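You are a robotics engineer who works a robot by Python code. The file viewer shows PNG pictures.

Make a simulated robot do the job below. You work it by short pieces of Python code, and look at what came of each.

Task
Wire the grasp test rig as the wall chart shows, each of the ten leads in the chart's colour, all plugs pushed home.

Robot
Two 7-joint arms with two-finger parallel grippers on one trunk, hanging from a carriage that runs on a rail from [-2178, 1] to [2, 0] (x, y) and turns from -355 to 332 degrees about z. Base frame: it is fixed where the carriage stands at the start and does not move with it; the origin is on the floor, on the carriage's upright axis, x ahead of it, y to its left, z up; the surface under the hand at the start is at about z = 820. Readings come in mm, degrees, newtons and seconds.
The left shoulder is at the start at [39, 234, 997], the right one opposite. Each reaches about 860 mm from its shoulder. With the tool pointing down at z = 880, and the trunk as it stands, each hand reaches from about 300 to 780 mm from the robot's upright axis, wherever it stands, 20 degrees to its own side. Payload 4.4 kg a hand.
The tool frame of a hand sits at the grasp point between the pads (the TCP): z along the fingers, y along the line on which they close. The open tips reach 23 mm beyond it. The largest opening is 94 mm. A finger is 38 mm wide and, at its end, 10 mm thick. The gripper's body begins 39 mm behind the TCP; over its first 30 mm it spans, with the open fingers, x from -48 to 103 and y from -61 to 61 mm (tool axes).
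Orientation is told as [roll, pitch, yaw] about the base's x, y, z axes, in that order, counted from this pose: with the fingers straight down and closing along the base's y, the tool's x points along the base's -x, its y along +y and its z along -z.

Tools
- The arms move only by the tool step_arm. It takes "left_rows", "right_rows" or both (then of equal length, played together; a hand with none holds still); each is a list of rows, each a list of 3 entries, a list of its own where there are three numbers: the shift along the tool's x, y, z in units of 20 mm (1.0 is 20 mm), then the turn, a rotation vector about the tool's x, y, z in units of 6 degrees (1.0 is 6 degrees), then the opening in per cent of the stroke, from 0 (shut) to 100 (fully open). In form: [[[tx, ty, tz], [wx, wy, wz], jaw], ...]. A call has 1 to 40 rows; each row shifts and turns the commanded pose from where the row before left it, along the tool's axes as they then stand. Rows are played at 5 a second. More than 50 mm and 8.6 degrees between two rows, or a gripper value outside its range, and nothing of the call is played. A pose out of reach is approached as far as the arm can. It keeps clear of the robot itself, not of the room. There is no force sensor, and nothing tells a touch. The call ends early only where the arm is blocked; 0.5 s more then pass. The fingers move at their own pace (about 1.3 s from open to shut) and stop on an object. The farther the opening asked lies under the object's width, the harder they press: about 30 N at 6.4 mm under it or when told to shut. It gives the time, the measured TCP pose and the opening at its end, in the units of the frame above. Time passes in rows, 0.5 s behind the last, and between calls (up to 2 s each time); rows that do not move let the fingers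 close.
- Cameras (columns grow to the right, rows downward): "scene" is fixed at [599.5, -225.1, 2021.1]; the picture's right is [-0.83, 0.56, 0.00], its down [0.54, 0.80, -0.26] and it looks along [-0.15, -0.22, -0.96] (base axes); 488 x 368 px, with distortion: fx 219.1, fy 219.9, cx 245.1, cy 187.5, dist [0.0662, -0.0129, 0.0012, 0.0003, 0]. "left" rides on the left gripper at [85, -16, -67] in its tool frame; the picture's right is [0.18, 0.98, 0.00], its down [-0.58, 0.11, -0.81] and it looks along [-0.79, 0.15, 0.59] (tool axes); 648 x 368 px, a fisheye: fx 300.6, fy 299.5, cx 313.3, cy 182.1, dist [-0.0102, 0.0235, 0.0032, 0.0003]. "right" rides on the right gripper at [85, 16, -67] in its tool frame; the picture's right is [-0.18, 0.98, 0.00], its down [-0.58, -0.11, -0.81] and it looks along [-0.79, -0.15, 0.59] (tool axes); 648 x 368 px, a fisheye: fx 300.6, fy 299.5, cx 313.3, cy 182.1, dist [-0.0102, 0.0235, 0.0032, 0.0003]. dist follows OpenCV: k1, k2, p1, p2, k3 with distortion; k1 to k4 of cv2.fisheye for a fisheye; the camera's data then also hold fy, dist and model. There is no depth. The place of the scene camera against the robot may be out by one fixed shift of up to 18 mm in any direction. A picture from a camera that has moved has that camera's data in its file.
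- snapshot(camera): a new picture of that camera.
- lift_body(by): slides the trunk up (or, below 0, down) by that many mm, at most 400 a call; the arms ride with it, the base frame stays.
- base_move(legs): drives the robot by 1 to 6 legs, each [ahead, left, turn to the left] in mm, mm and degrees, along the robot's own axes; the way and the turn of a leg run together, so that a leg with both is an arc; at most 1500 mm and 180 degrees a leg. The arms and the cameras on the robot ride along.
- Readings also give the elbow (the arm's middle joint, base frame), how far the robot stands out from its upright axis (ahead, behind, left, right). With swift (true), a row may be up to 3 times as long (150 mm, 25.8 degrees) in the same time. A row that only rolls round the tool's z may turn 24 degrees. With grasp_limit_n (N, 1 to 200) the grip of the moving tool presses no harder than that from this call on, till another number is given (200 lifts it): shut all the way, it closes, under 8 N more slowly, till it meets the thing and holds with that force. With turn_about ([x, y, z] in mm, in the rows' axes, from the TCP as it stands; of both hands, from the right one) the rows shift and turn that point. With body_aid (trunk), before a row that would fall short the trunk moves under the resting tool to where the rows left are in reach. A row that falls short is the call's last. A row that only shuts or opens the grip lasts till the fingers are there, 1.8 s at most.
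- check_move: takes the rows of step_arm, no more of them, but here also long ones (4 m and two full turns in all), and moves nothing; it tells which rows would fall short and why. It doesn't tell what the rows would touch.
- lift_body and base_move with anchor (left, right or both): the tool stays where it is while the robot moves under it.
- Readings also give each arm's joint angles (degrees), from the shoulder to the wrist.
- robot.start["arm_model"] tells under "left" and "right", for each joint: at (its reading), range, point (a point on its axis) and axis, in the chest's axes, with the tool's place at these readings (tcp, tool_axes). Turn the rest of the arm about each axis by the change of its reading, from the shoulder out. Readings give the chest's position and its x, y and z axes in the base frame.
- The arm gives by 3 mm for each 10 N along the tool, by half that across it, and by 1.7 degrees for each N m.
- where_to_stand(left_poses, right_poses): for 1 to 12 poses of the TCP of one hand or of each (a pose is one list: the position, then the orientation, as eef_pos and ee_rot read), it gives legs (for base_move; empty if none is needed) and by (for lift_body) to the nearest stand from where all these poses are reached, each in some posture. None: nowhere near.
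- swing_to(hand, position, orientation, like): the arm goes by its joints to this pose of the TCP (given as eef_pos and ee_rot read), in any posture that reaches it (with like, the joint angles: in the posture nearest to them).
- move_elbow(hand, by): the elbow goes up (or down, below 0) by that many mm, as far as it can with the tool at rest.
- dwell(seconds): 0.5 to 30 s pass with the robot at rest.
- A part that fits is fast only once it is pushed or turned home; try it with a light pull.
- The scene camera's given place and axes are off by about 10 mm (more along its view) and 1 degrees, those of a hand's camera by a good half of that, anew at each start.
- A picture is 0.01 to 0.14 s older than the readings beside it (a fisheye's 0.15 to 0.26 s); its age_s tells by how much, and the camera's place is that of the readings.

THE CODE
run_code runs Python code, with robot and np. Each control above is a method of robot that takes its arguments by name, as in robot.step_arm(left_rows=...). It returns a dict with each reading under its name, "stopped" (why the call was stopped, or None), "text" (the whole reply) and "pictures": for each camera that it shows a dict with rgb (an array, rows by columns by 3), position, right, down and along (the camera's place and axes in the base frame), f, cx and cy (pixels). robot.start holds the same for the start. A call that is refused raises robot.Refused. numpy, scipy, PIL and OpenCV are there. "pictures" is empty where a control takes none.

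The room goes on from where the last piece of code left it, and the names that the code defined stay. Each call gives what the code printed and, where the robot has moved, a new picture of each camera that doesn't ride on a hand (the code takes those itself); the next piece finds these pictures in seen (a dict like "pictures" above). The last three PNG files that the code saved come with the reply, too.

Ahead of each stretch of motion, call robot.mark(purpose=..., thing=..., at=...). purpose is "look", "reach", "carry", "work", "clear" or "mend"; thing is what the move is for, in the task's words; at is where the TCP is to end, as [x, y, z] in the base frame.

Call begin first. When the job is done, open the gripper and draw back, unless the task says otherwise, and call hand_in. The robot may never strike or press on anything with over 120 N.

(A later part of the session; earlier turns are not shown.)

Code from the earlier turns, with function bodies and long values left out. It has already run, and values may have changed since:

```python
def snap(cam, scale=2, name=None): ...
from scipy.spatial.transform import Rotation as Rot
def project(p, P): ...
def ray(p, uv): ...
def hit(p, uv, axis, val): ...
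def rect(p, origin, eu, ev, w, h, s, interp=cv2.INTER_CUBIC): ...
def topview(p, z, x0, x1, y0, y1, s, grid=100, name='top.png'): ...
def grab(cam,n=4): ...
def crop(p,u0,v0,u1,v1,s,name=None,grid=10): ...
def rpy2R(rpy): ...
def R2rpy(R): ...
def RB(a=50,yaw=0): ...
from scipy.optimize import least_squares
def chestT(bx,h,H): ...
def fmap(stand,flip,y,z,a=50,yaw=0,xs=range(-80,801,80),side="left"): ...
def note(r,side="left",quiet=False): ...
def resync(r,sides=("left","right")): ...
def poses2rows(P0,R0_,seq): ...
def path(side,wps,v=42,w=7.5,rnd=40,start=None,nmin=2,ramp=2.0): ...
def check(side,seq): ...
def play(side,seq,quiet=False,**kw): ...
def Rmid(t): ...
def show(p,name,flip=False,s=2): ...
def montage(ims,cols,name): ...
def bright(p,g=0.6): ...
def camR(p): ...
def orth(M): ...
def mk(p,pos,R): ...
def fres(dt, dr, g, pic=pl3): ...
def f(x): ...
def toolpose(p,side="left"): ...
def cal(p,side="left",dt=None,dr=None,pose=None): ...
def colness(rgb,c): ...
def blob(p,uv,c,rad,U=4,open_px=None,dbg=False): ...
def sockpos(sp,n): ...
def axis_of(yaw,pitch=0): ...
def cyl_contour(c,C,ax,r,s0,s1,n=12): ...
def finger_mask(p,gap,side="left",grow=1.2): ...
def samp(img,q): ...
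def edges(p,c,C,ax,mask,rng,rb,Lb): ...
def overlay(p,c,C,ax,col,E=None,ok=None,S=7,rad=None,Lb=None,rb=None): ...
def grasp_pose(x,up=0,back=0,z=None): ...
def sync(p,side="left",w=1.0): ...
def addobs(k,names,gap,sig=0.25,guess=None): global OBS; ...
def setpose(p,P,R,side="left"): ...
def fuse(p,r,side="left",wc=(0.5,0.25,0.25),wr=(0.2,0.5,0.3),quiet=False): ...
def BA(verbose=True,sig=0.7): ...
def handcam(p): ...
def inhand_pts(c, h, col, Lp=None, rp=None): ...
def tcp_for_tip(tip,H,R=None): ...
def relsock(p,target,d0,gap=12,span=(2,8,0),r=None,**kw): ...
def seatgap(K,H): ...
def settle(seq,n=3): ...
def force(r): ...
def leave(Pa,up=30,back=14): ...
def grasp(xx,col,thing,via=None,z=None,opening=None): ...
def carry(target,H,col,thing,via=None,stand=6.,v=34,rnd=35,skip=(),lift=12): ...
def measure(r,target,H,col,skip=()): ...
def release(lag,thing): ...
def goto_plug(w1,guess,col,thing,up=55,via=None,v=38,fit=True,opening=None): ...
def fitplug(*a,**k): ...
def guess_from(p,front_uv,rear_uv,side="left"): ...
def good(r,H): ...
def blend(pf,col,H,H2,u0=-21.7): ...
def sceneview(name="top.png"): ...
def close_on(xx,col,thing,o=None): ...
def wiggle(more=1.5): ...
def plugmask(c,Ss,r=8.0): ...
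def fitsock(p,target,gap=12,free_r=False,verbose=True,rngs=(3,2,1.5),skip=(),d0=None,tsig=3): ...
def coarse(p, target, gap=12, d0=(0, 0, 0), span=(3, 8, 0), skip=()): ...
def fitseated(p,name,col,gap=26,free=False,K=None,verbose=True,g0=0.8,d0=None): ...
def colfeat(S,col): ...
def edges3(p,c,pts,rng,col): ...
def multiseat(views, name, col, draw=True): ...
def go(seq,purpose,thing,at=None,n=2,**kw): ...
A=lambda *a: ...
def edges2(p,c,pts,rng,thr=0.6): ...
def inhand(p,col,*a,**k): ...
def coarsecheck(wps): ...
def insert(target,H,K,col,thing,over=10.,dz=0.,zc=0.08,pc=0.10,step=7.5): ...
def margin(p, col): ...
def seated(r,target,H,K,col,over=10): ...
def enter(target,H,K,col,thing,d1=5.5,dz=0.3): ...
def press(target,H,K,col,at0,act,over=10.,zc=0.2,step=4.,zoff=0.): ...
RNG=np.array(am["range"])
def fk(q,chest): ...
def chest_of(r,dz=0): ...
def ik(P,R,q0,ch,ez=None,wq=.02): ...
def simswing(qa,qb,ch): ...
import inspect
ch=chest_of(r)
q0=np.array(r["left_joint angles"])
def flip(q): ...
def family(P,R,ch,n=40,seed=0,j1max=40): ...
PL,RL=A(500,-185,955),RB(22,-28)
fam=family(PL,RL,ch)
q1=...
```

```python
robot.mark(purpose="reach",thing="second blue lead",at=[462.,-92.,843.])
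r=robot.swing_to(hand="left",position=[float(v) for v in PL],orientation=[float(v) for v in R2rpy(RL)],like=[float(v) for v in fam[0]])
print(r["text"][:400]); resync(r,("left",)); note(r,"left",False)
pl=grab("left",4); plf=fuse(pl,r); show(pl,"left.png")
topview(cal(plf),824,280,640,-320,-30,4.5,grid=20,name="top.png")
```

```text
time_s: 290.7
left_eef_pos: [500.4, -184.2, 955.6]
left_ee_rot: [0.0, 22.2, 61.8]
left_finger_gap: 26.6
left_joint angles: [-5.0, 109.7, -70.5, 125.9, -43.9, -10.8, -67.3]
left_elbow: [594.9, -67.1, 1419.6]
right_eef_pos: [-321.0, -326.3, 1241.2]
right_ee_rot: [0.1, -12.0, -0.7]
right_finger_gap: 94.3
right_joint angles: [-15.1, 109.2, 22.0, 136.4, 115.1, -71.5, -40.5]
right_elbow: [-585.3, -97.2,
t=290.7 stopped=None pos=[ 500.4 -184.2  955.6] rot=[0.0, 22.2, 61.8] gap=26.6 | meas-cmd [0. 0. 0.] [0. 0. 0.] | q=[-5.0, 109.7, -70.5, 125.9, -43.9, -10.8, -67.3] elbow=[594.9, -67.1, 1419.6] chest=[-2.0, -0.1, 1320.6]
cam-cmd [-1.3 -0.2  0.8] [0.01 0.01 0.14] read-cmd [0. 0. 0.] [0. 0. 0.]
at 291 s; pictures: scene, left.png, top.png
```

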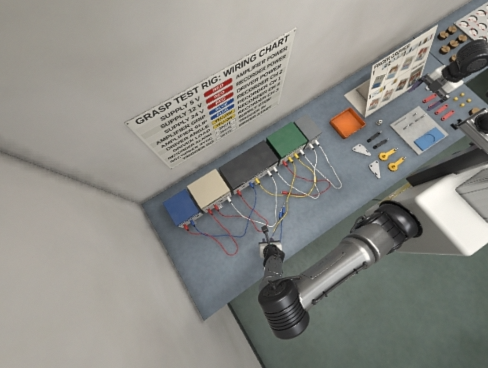

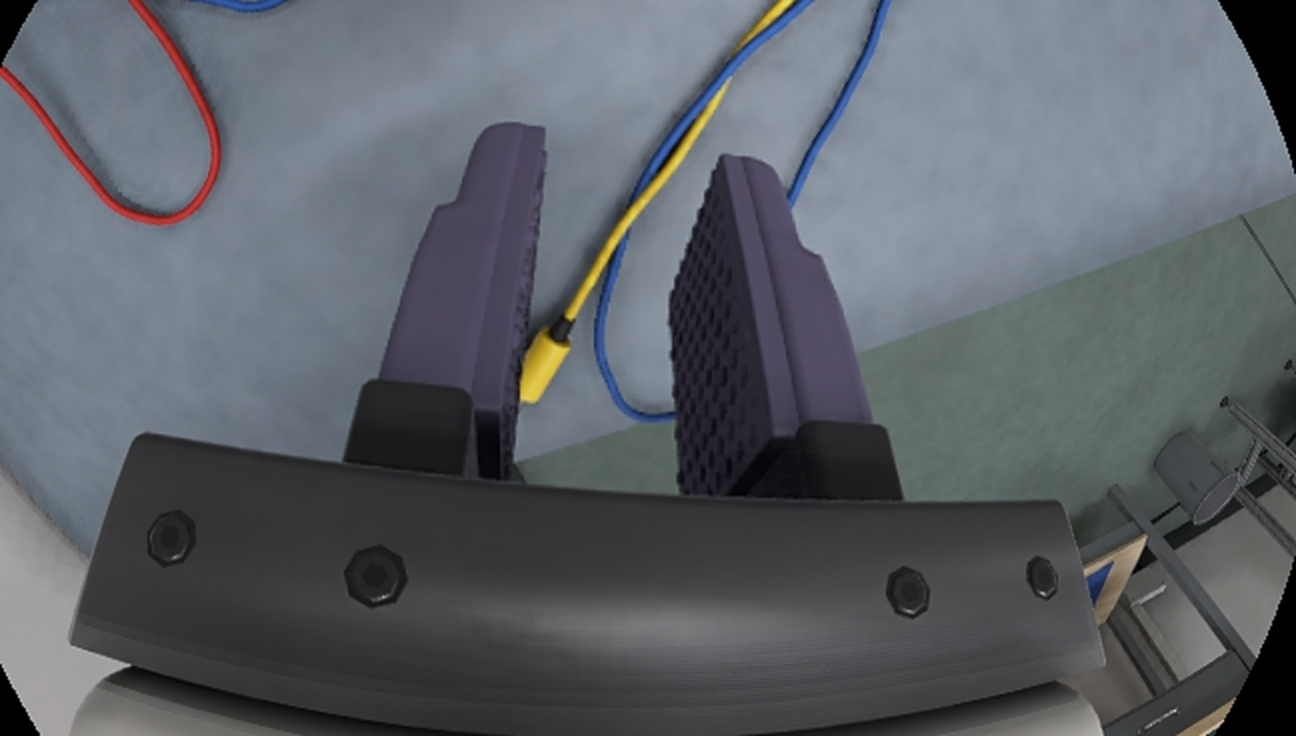

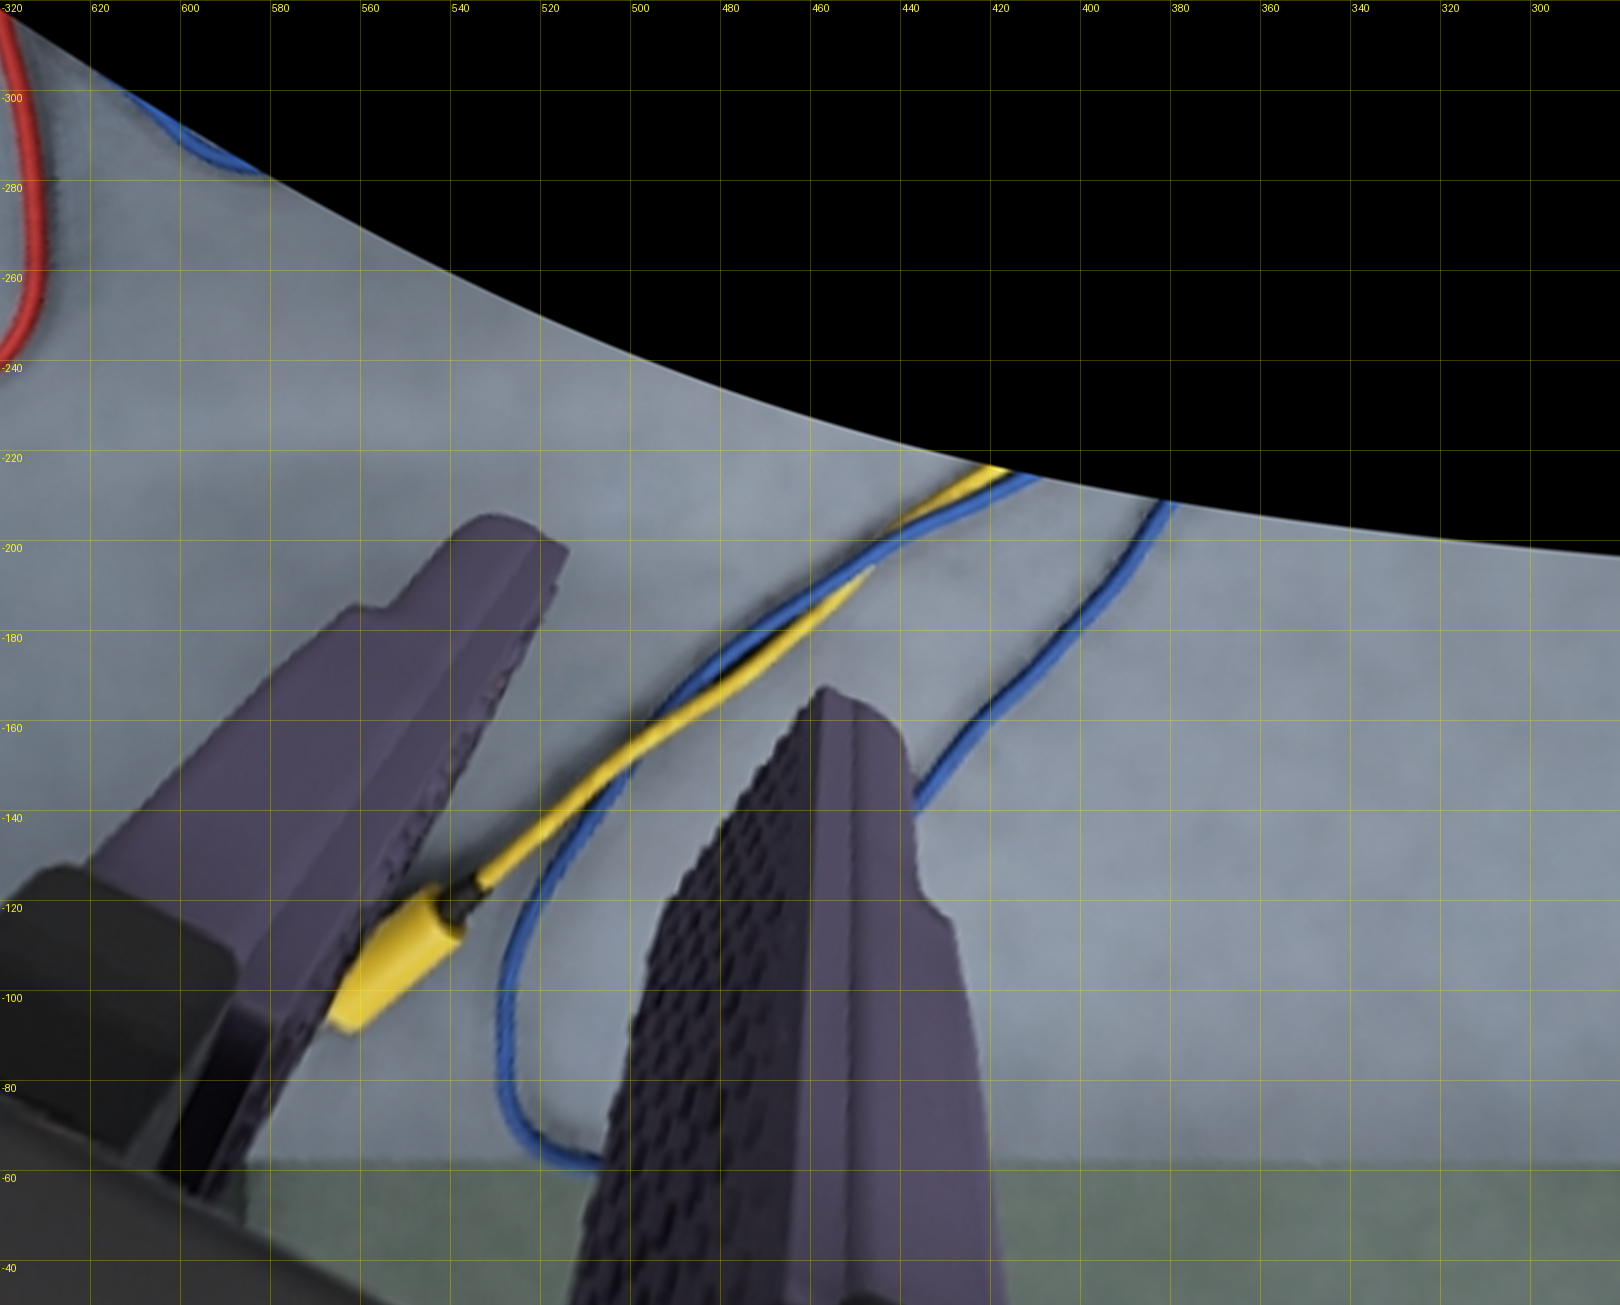

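```python
th="second blue lead"
Rp=RB(0,-37)
seq=path("left",[(A(476,-108,905),RB(5,-35),20),(A(472,-93,872),Rp,20)],v=30,rnd=25)
r=go(seq,"reach",th,at=A(472,-93,843))
pl=grab("left",4); plf=fuse(pl,r); show(pl,"left.png")
topview(cal(plf),822,420,560,-150,-30,8,grid=10,name="top.png")
```

```text
t=292.6 stopped=None pos=[471.6 -93.6 870.2] rot=[0.1, -0.2, 53.3] gap=18.8 | meas-cmd [-0.4 -0.6 -1.8] [ 0.2 -0.   0.3] | q=[-58.8, 103.4, -30.2, 126.0, 1.3, -29.1, -115.8] elbow=[603.1, -122.3, 1331.7] chest=[-1.7, -0.2, 1319.5]
cam-cmd [-1.7 -0.1 -0.8] [ 0.31 -0.04  0.36] read-cmd [-0.4 -0.6 -1.8] [ 0.22 -0.04  0.3 ]
at 293 s; pictures: scene, left.png, top.png
```

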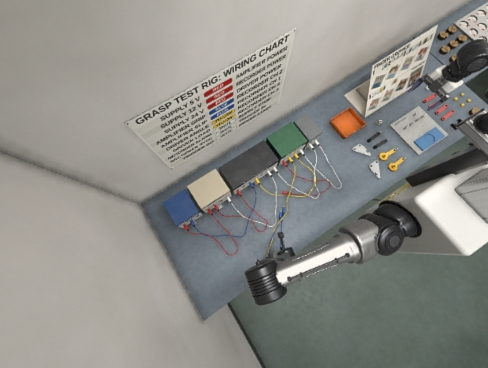

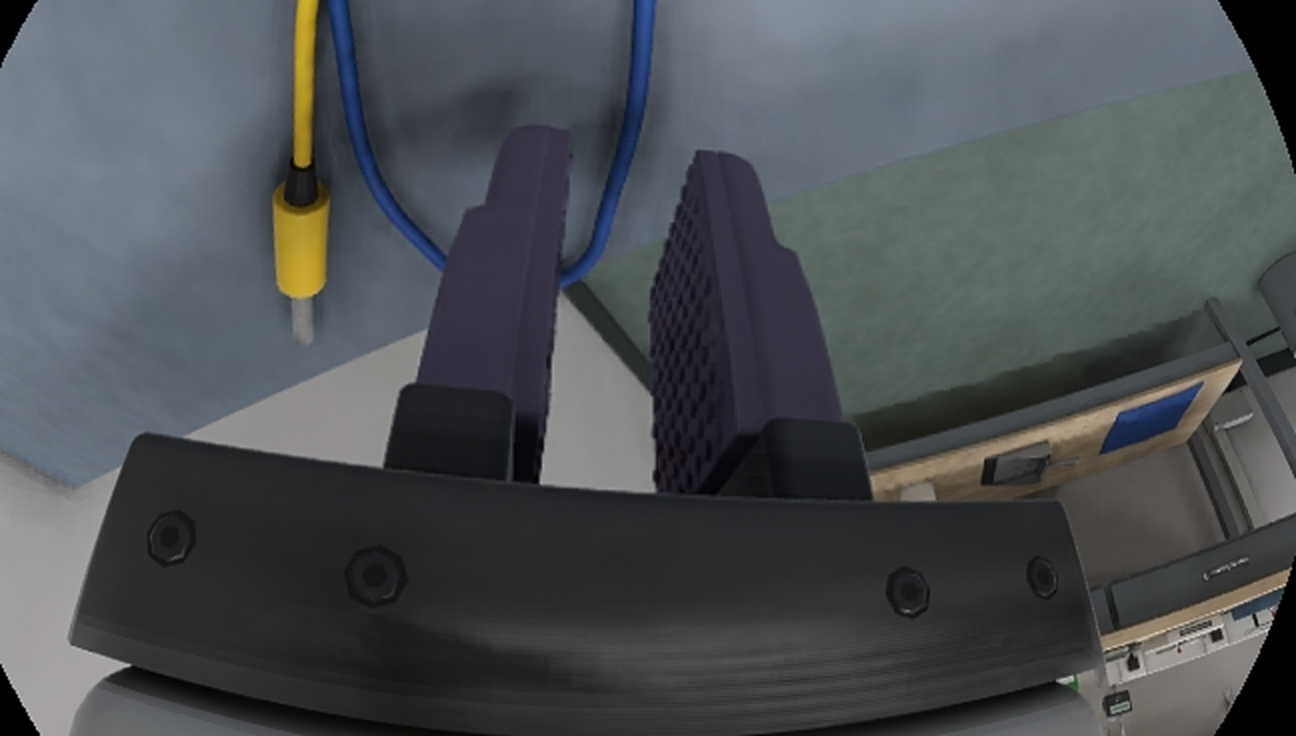

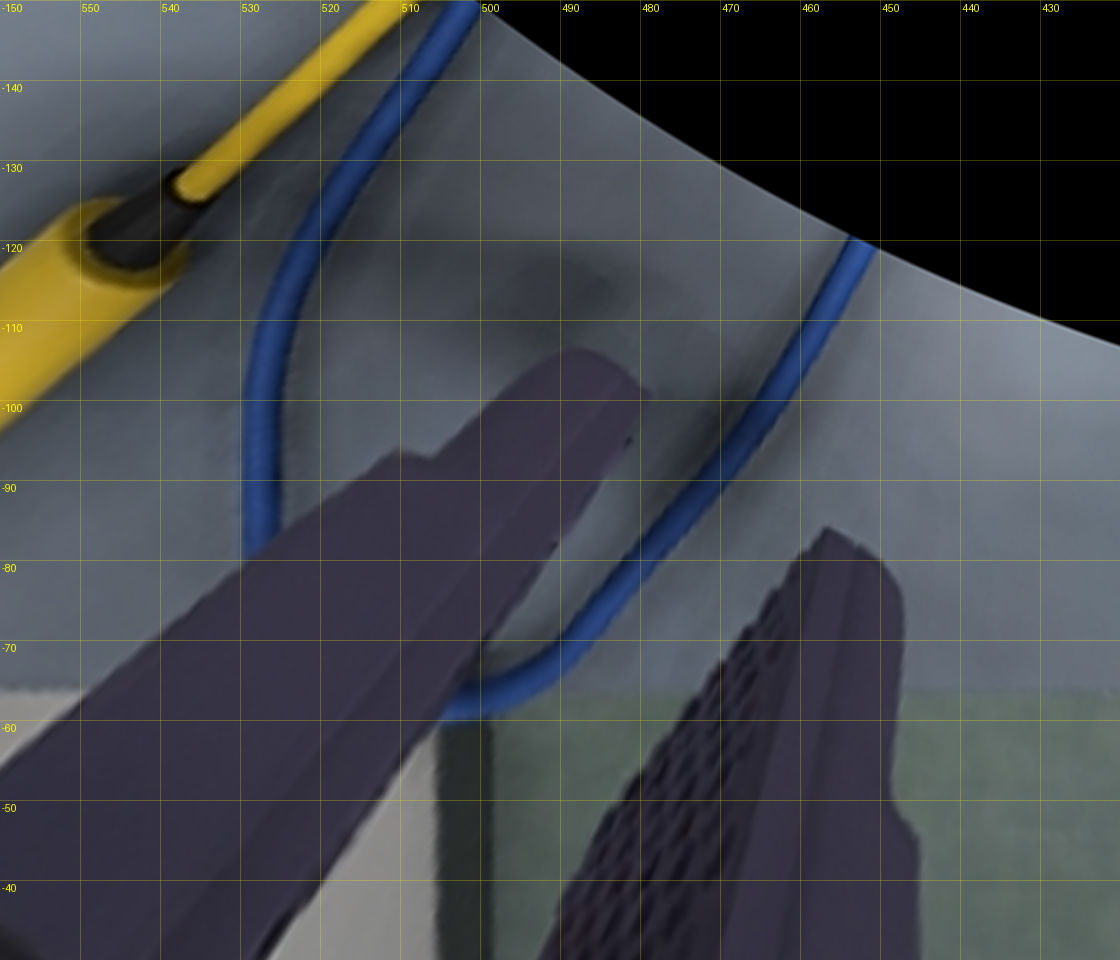

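```python
Pq=A(470.5,-91,843.2)
seq=path("left",[(Pq,Rp,20)],v=18,ramp=1.5)+[(Pq,Rp,20),(Pq,Rp,0)]
r=go(seq,"reach",th,n=1)
pl=grab("left",3); show(pl,"left.png"); print(r["left_finger_gap"],force(r))
for wps in ([(A(500,-85,900),RB(0,-42),0),(A(590,-80,1050),RB(10,-50),0),(A(640,-110,1180),RB(25,-55),0),(A(600,-190,1235),RB(35,-60),0),(A(700,-140,1080),RB(20,-65),0),(A(830,-85,870),RB(0,-65),0)],):
    print(coarsecheck(wps))
    q=np.array(r["left_joint angles"]); ch=chest_of(r)
    for P,R,_ in wps:
        q,el,e=ik(P,R,q,ch); print(P,q.round(),el.round(),round(e,1))
```

```text
t=294.8 stopped=None pos=[470.4 -91.8 843.2] rot=[0.2, -0.2, 52.8] gap=3.1 | meas-cmd [-0.1 -0.8  0. ] [ 0.3  0.  -0.2] | q=[-62.0, 93.6, -21.8, 121.5, 12.9, -30.4, -134.5] elbow=[606.3, -69.3, 1303.0] chest=[-0.9, 1.3, 1322.0]
3.1 [ 0.006 -0.    -0.   ]
(7, 'every row is in reach')
[500. -85. 900.] [ -42.  107.  -49.  126.   -5.  -24. -115.] [ 598. -117. 1372.] 0.0
[ 590.  -80. 1050.] [   7.  128.  -89.  122.   -4.   14. -135.] [ 547.  -19. 1527.] 0.0
[ 640. -110. 1180.] [  14.  139.  -86.  108.   -1.   51. -138.] [ 504.   17. 1576.] 0.0
[ 600. -190. 1235.] [  12.  141.  -72.  109.    4.   61. -132.] [ 493.    6. 1590.] 0.0
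[ 700. -140. 1080.] [   7.  121.  -80.   93.   -6.   47. -142.] [ 569.  -28. 1490.] 0.0
[830. -85. 870.] [   3.   86.  -85.   48.  -13.   39. -144.] [ 605.  -50. 1266.] 0.0
at 295 s; pictures: scene, left.png
```

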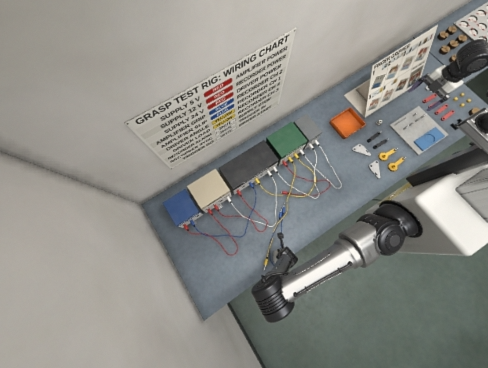

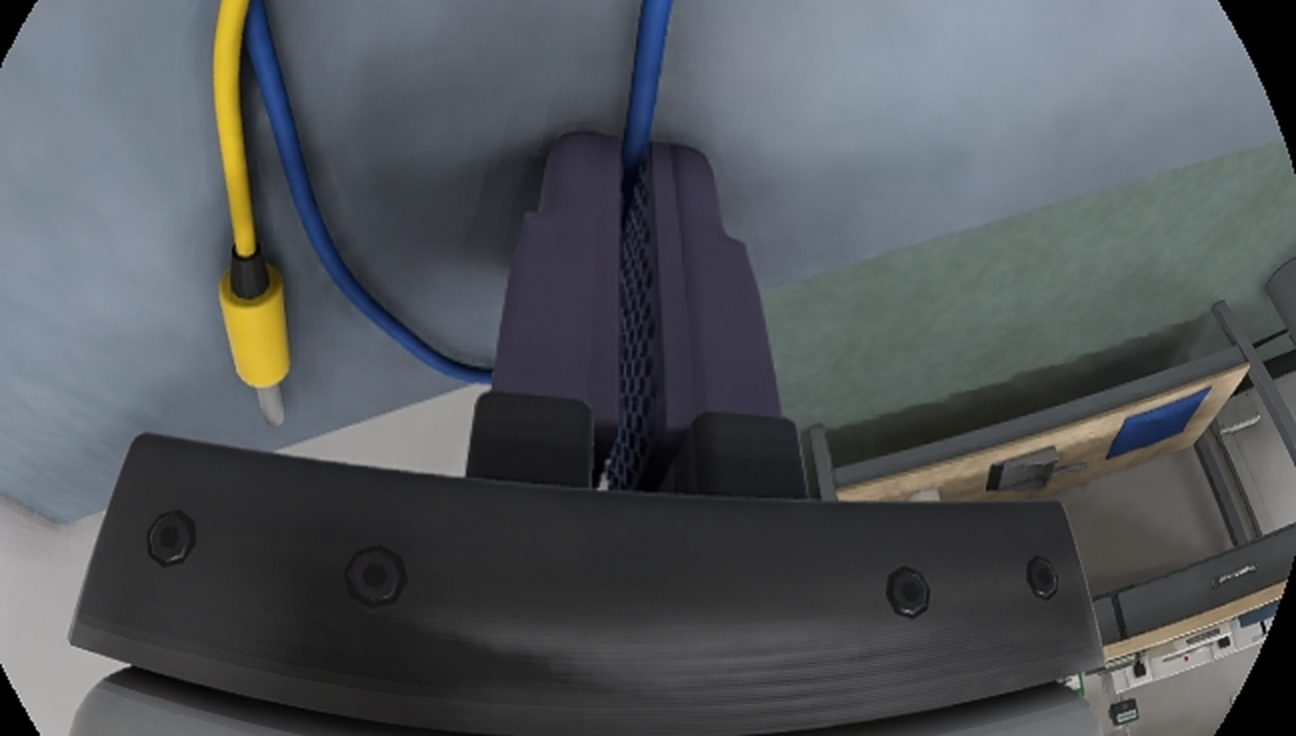

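```python
seq=path("left",[(A(492,-89,880),RB(0,-42),0),(A(590,-92,965),RB(15,-55),0),(A(625,-98,1070),RB(35,-60),0)],v=26,rnd=40)
r=go(seq,"carry",th,n=2)
pl=grab("left",3); plf=fuse(pl,r); show(pl,"left.png"); print(r["left_finger_gap"])
pr=grab("right",3); crop(pr,250,60,480,260,6,grid=0).rotate(180).save("right.png"); sceneview()
```

```text
t=298.2 stopped=None pos=[ 624.   -99.7 1070.9] rot=[-0.1, 34.8, 29.8] gap=3.1 | meas-cmd [-1.  -1.7  0.9] [ 0.  -0.2 -0.1] | q=[46.3, 125.9, -103.0, 103.1, -22.6, 52.9, -129.1] elbow=[555.6, 100.6, 1455.5] chest=[-2.0, 0.8, 1320.5]
cam-cmd [-1.3 -1.   2.3] [ 0.04 -0.15 -0.04] read-cmd [-1.  -1.7  0.9] [ 0.03 -0.21 -0.14]
3.1
at 298 s; pictures: scene, left.png, right.png, top.png
```

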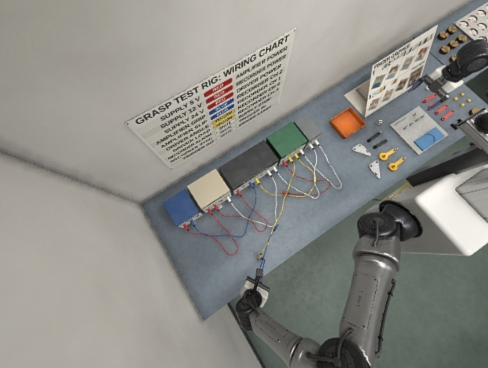

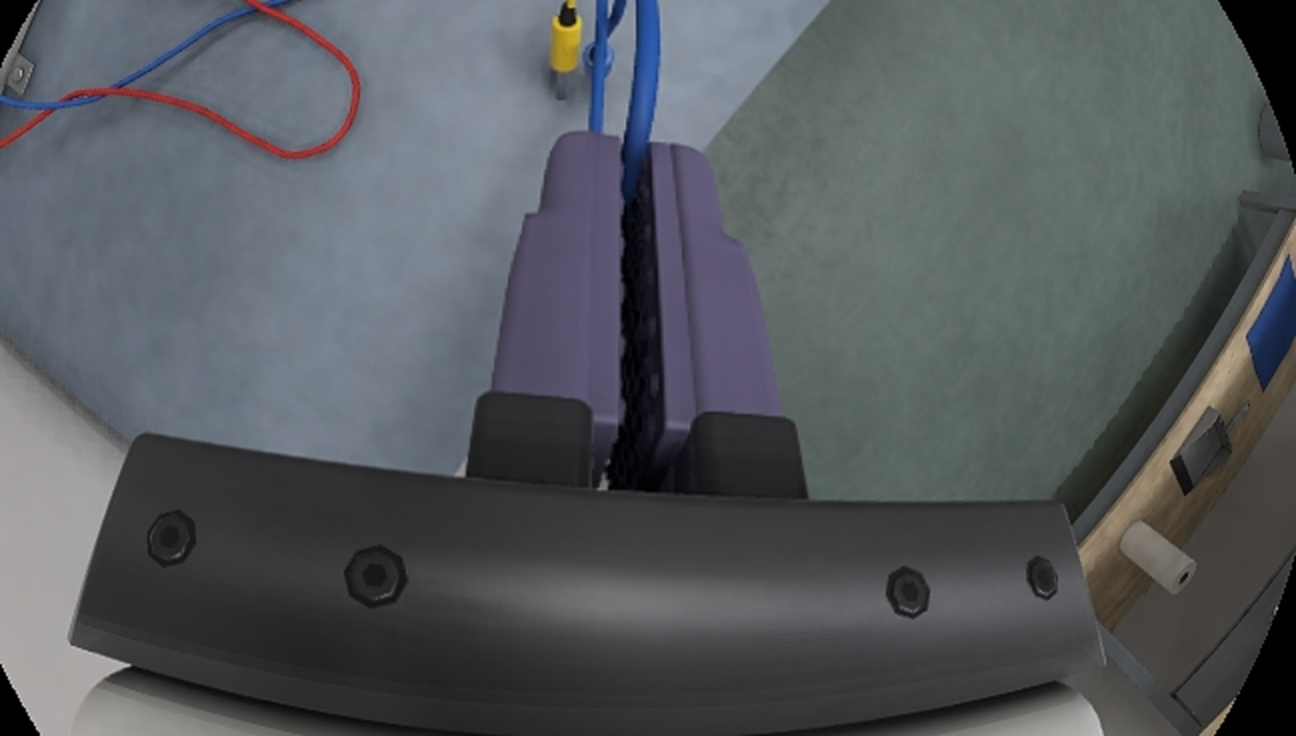

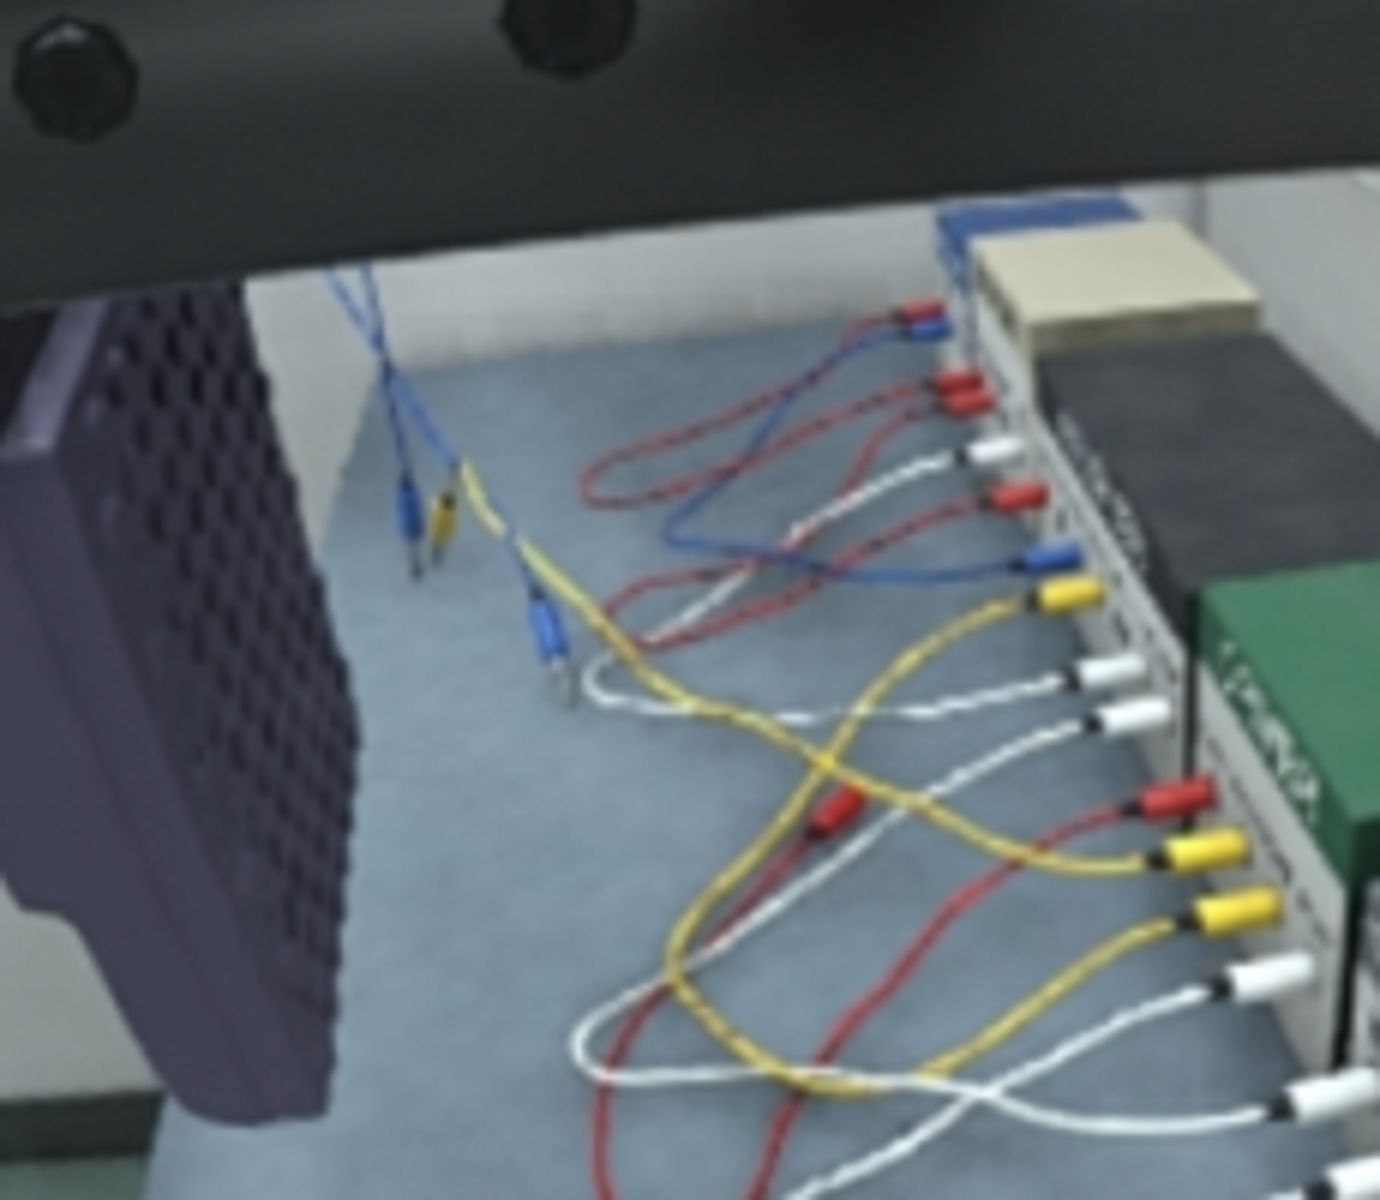

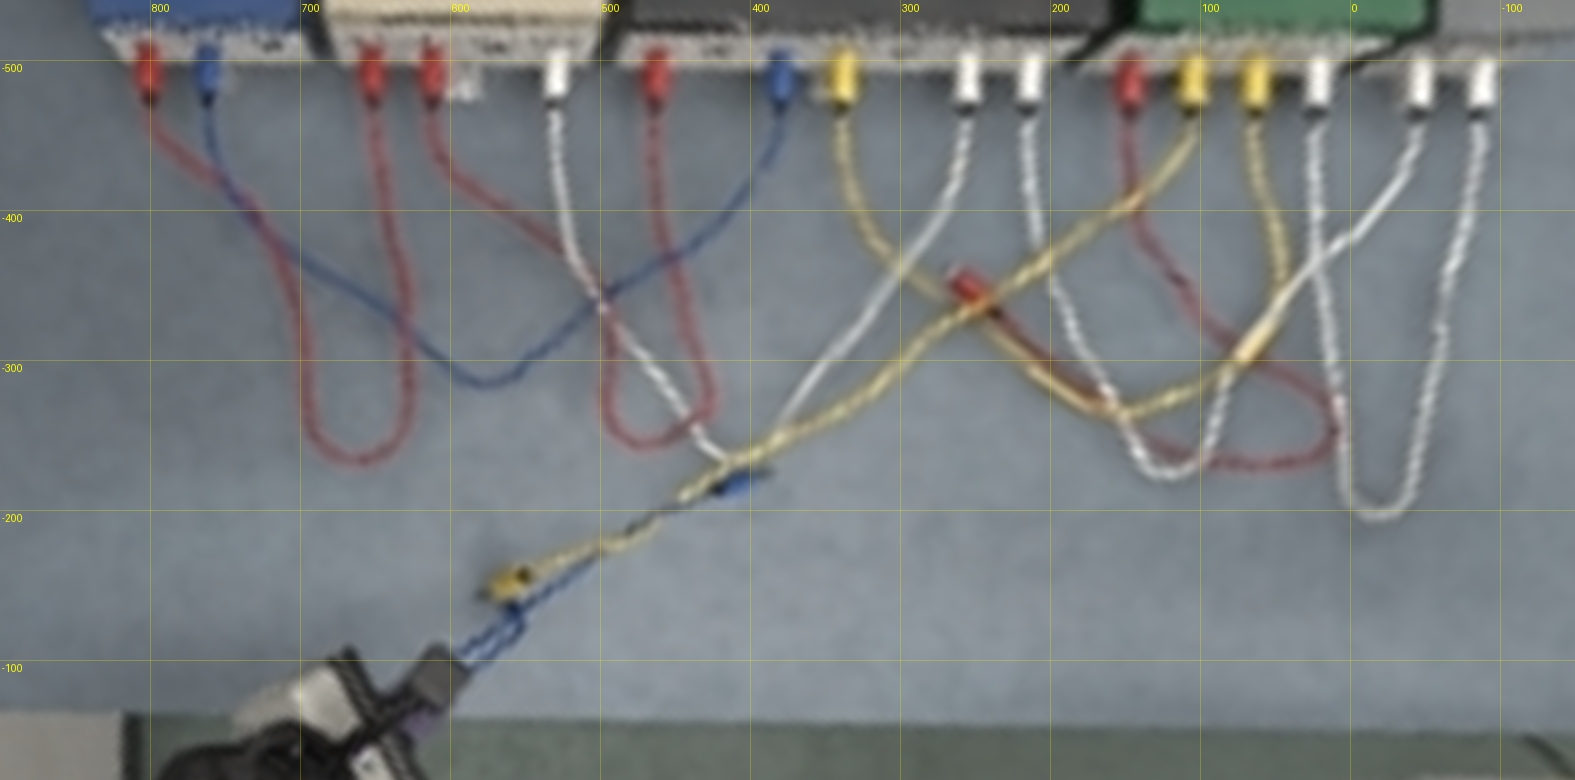

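```python
seq=path("left",[(A(700,-85,1140),RB(45,-62),0),(A(705,-95,1200),RB(50,-62),0)],v=20,rnd=40)
r=go(seq,"carry",th,n=2)
pl=grab("left",3); plf=fuse(pl,r); show(pl,"left.png"); print(r["left_finger_gap"],force(r))
pr=grab("right",3); crop(pr,250,60,480,260,6,grid=0).rotate(180).save("right.png"); sceneview()
```

```text
t=301.2 stopped=None pos=[ 705.5  -94.  1198.4] rot=[0.4, 50.1, 28.1] gap=3.1 | meas-cmd [ 0.5  1.  -1.6] [ 0.2  0.2 -0.2] | q=[49.0, 125.7, -93.4, 78.4, -13.6, 90.6, -130.0] elbow=[557.5, 98.3, 1446.8] chest=[-2.0, 0.9, 1320.5]
cam-cmd [-0.4 -0.5 -1.2] [ 0.12  0.13 -0.15] read-cmd [ 0.5  1.  -1.6] [ 0.18  0.21 -0.21]
3.1 [ 0.011  0.006 -0.   ]
at 309 s; pictures: scene, left.png, right.png, top.png
```

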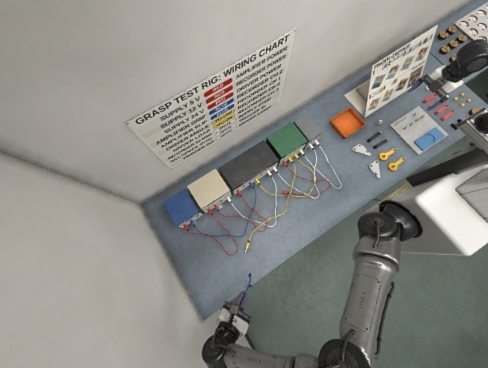

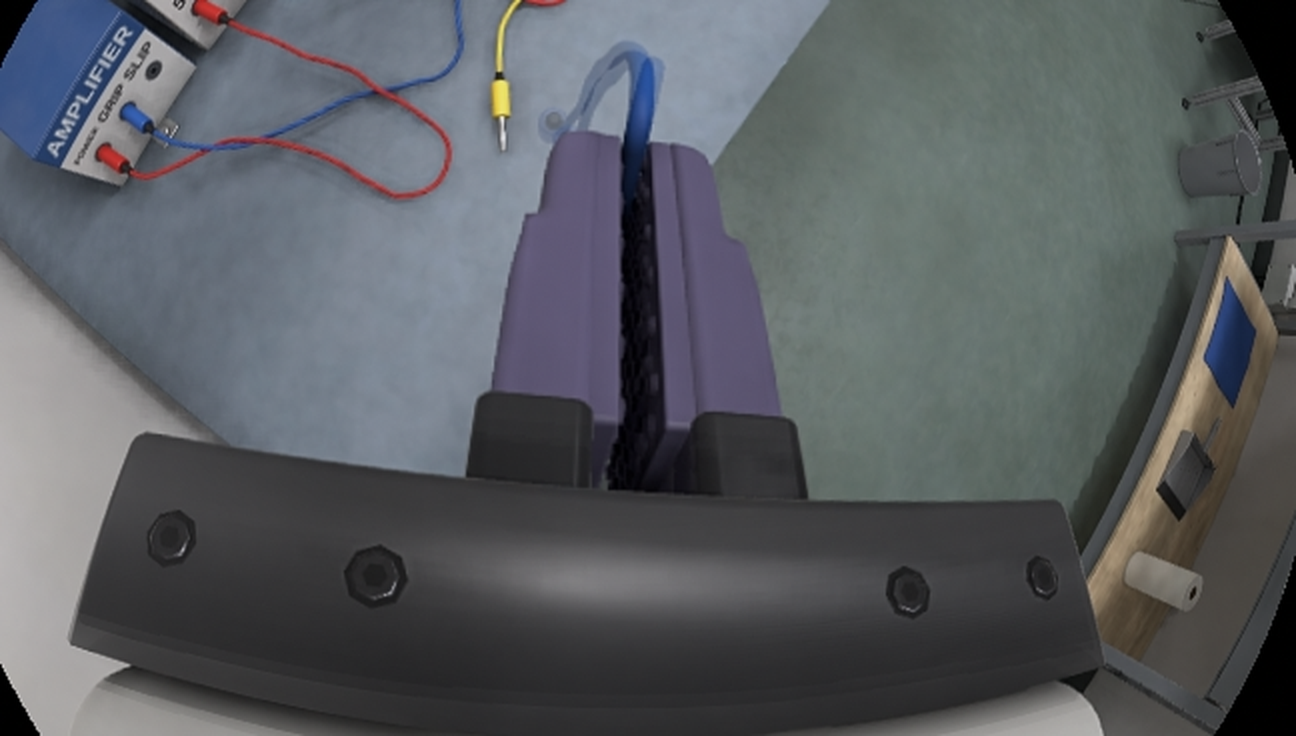

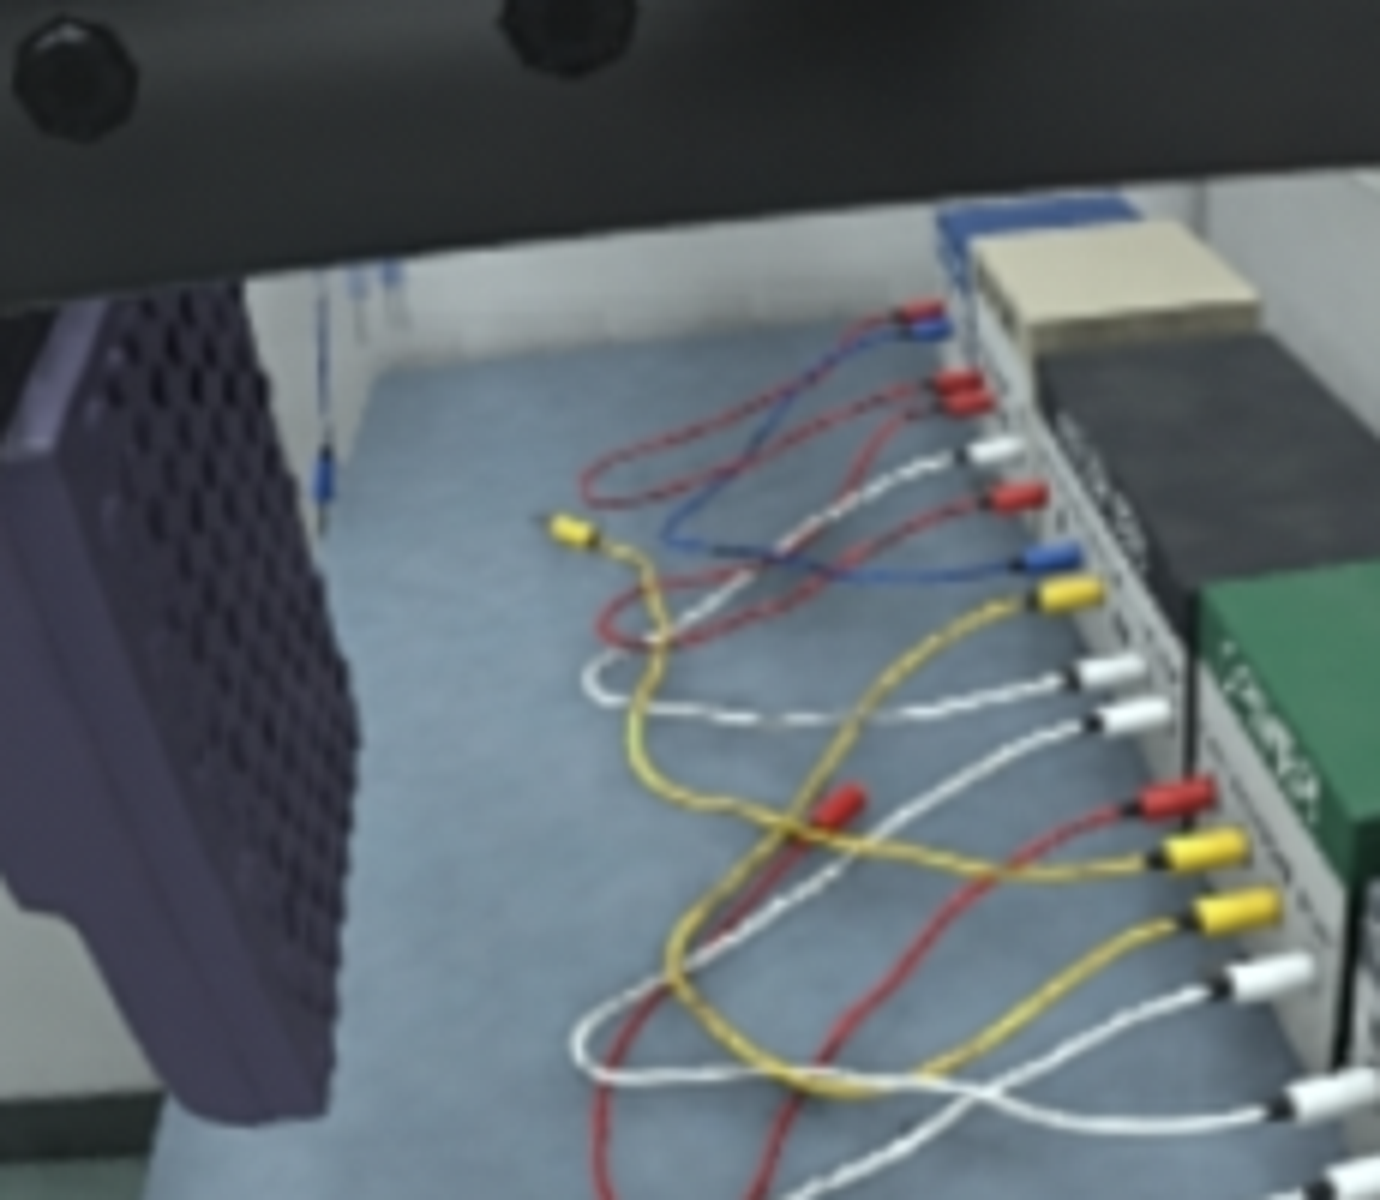

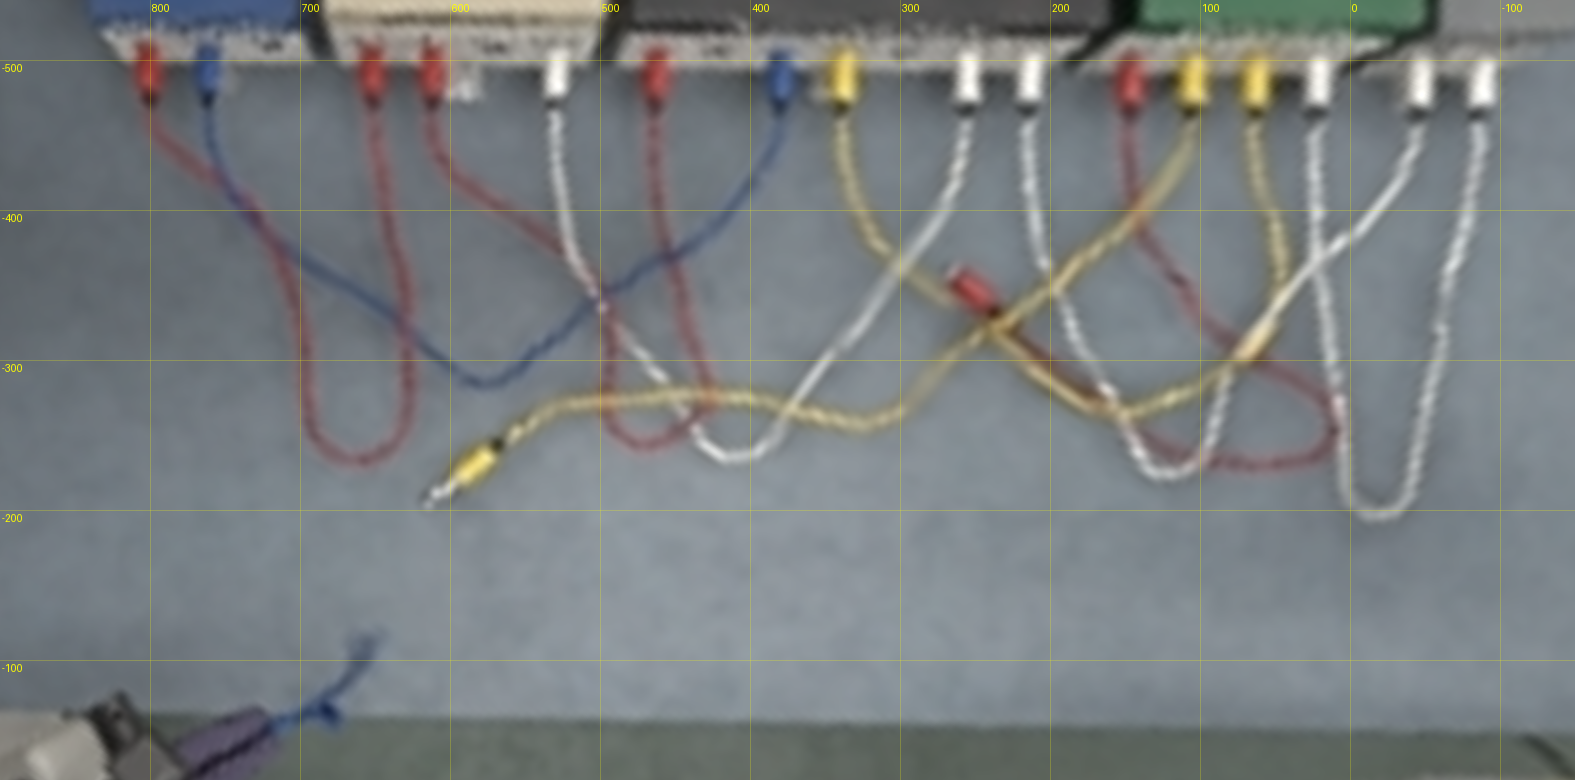

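```python
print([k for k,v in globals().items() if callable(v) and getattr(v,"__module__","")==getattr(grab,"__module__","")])
ps=grab("scene",2); pr=grab("right",1); pl=grab("left",1)
crop(ps,225,255,275,305,16,grid=0).save("a.png"); crop(pr,400,140,460,230,10,grid=0).save("right.png"); show(pl,"left.png")
```

```text
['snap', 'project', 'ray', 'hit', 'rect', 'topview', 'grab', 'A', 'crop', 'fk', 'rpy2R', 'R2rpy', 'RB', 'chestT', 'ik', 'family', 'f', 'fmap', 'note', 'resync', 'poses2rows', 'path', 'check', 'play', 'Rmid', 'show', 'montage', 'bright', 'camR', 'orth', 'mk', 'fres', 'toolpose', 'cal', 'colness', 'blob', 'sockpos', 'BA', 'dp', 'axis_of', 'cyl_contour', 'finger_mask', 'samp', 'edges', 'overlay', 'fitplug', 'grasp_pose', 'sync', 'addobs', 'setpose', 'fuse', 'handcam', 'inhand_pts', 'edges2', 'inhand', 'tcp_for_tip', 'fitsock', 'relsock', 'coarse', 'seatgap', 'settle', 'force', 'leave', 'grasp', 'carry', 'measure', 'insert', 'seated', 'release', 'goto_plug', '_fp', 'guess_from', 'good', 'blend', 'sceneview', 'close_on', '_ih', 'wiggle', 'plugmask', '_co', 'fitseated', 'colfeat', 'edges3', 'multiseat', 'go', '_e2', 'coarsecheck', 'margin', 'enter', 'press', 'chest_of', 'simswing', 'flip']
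at 313 s; pictures: a.png, right.png, left.png
```

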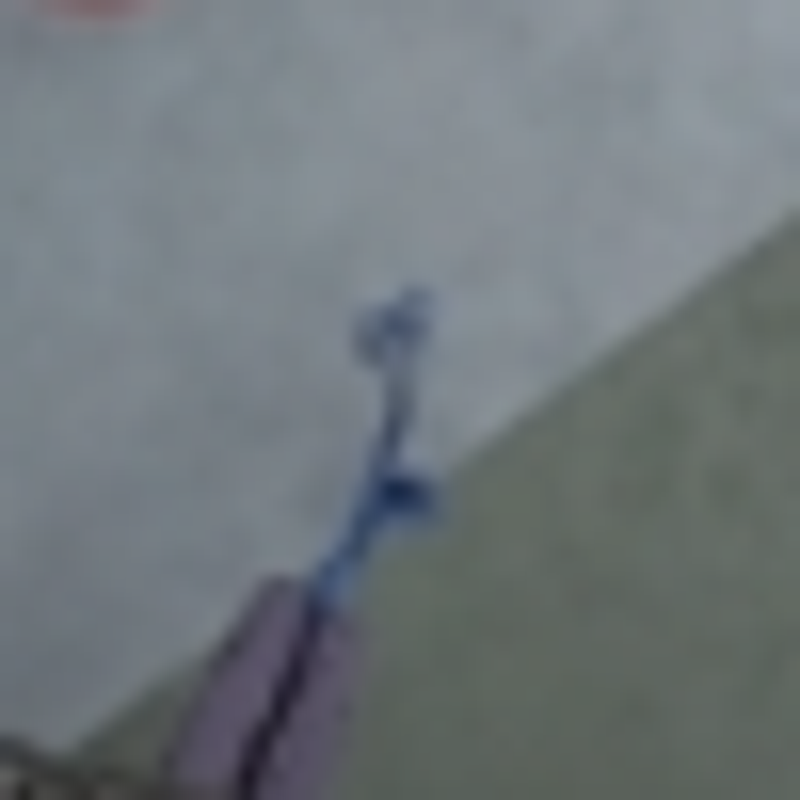

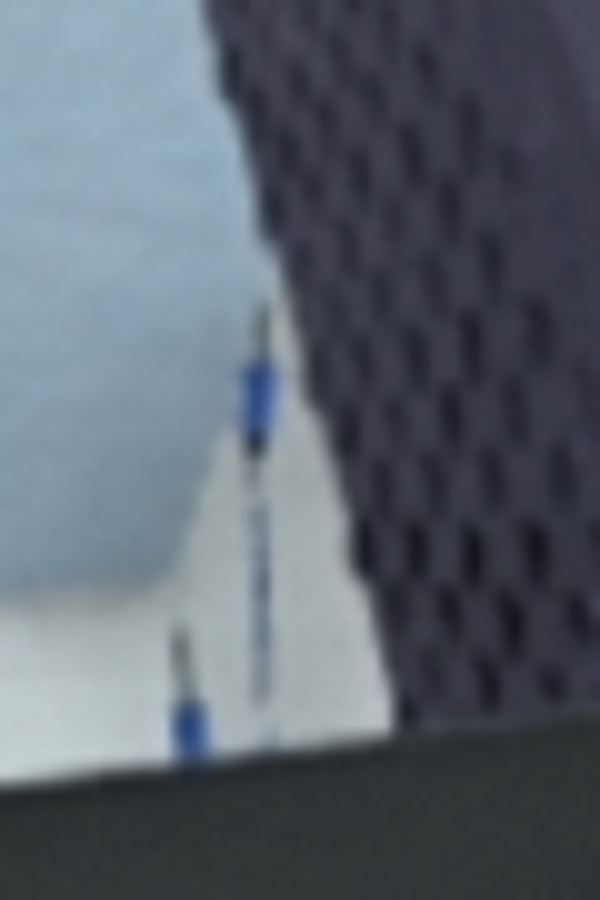

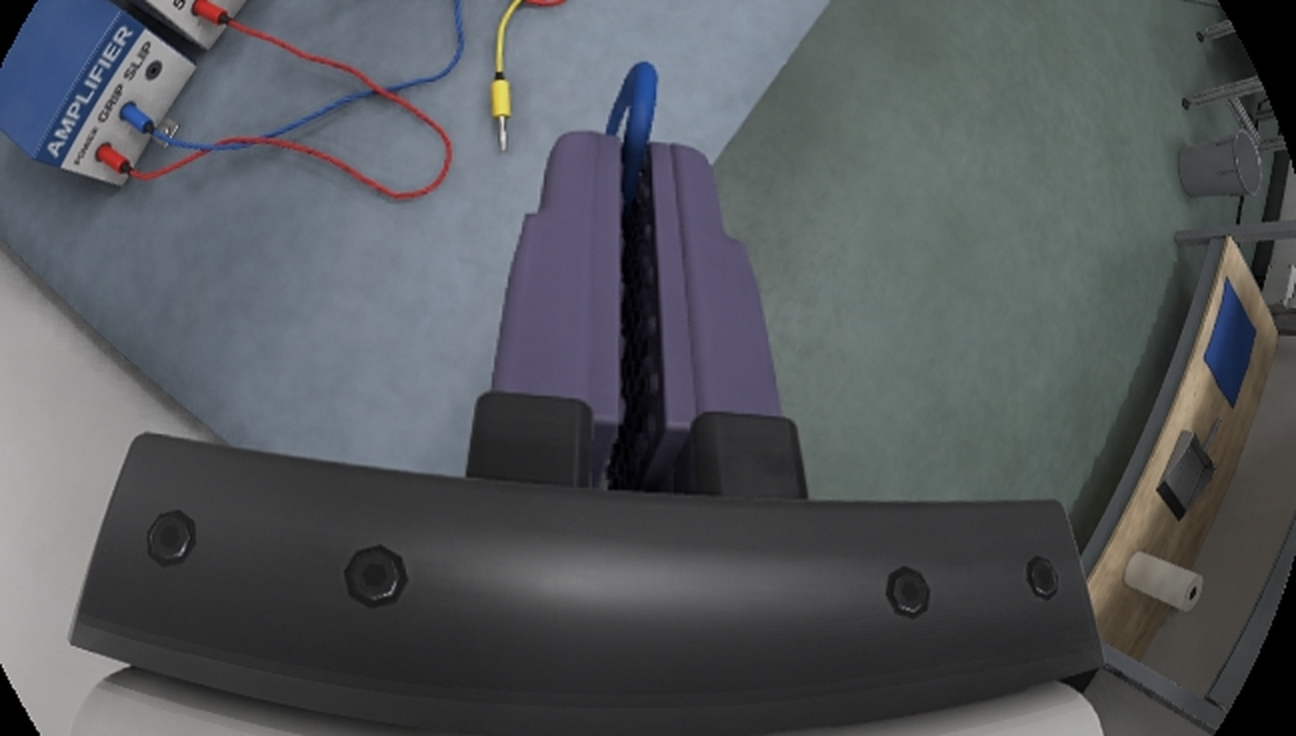

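```python
def tri(obs):
    M=np.zeros((3,3)); b=np.zeros(3)
    for p,(u,v) in obs:
        o=np.array(p["position"],float); d=np.array(hit(p,(u,v),800.) if False else hit(p,u,v,800.))-o; d/=np.linalg.norm(d); Q=np.eye(3)-np.outer(d,d); M+=Q; b+=Q@o
    return np.linalg.solve(M,b)
try:
    print("body",tri([(ps,(225+397/16-.5,255+494/16-.5)),(pr,(400+26-.5,140+39.5-.5))]))
    print("tip",tri([(ps,(225+420/16-.5,255+500/16-.5)),(pr,(400+26.5-.5,140+30-.5))]))
except Exception as e: print(e)
```

```text
cannot reshape array of size 1 into shape (2)
at 313 s; pictures: none, as the robot has not moved
```

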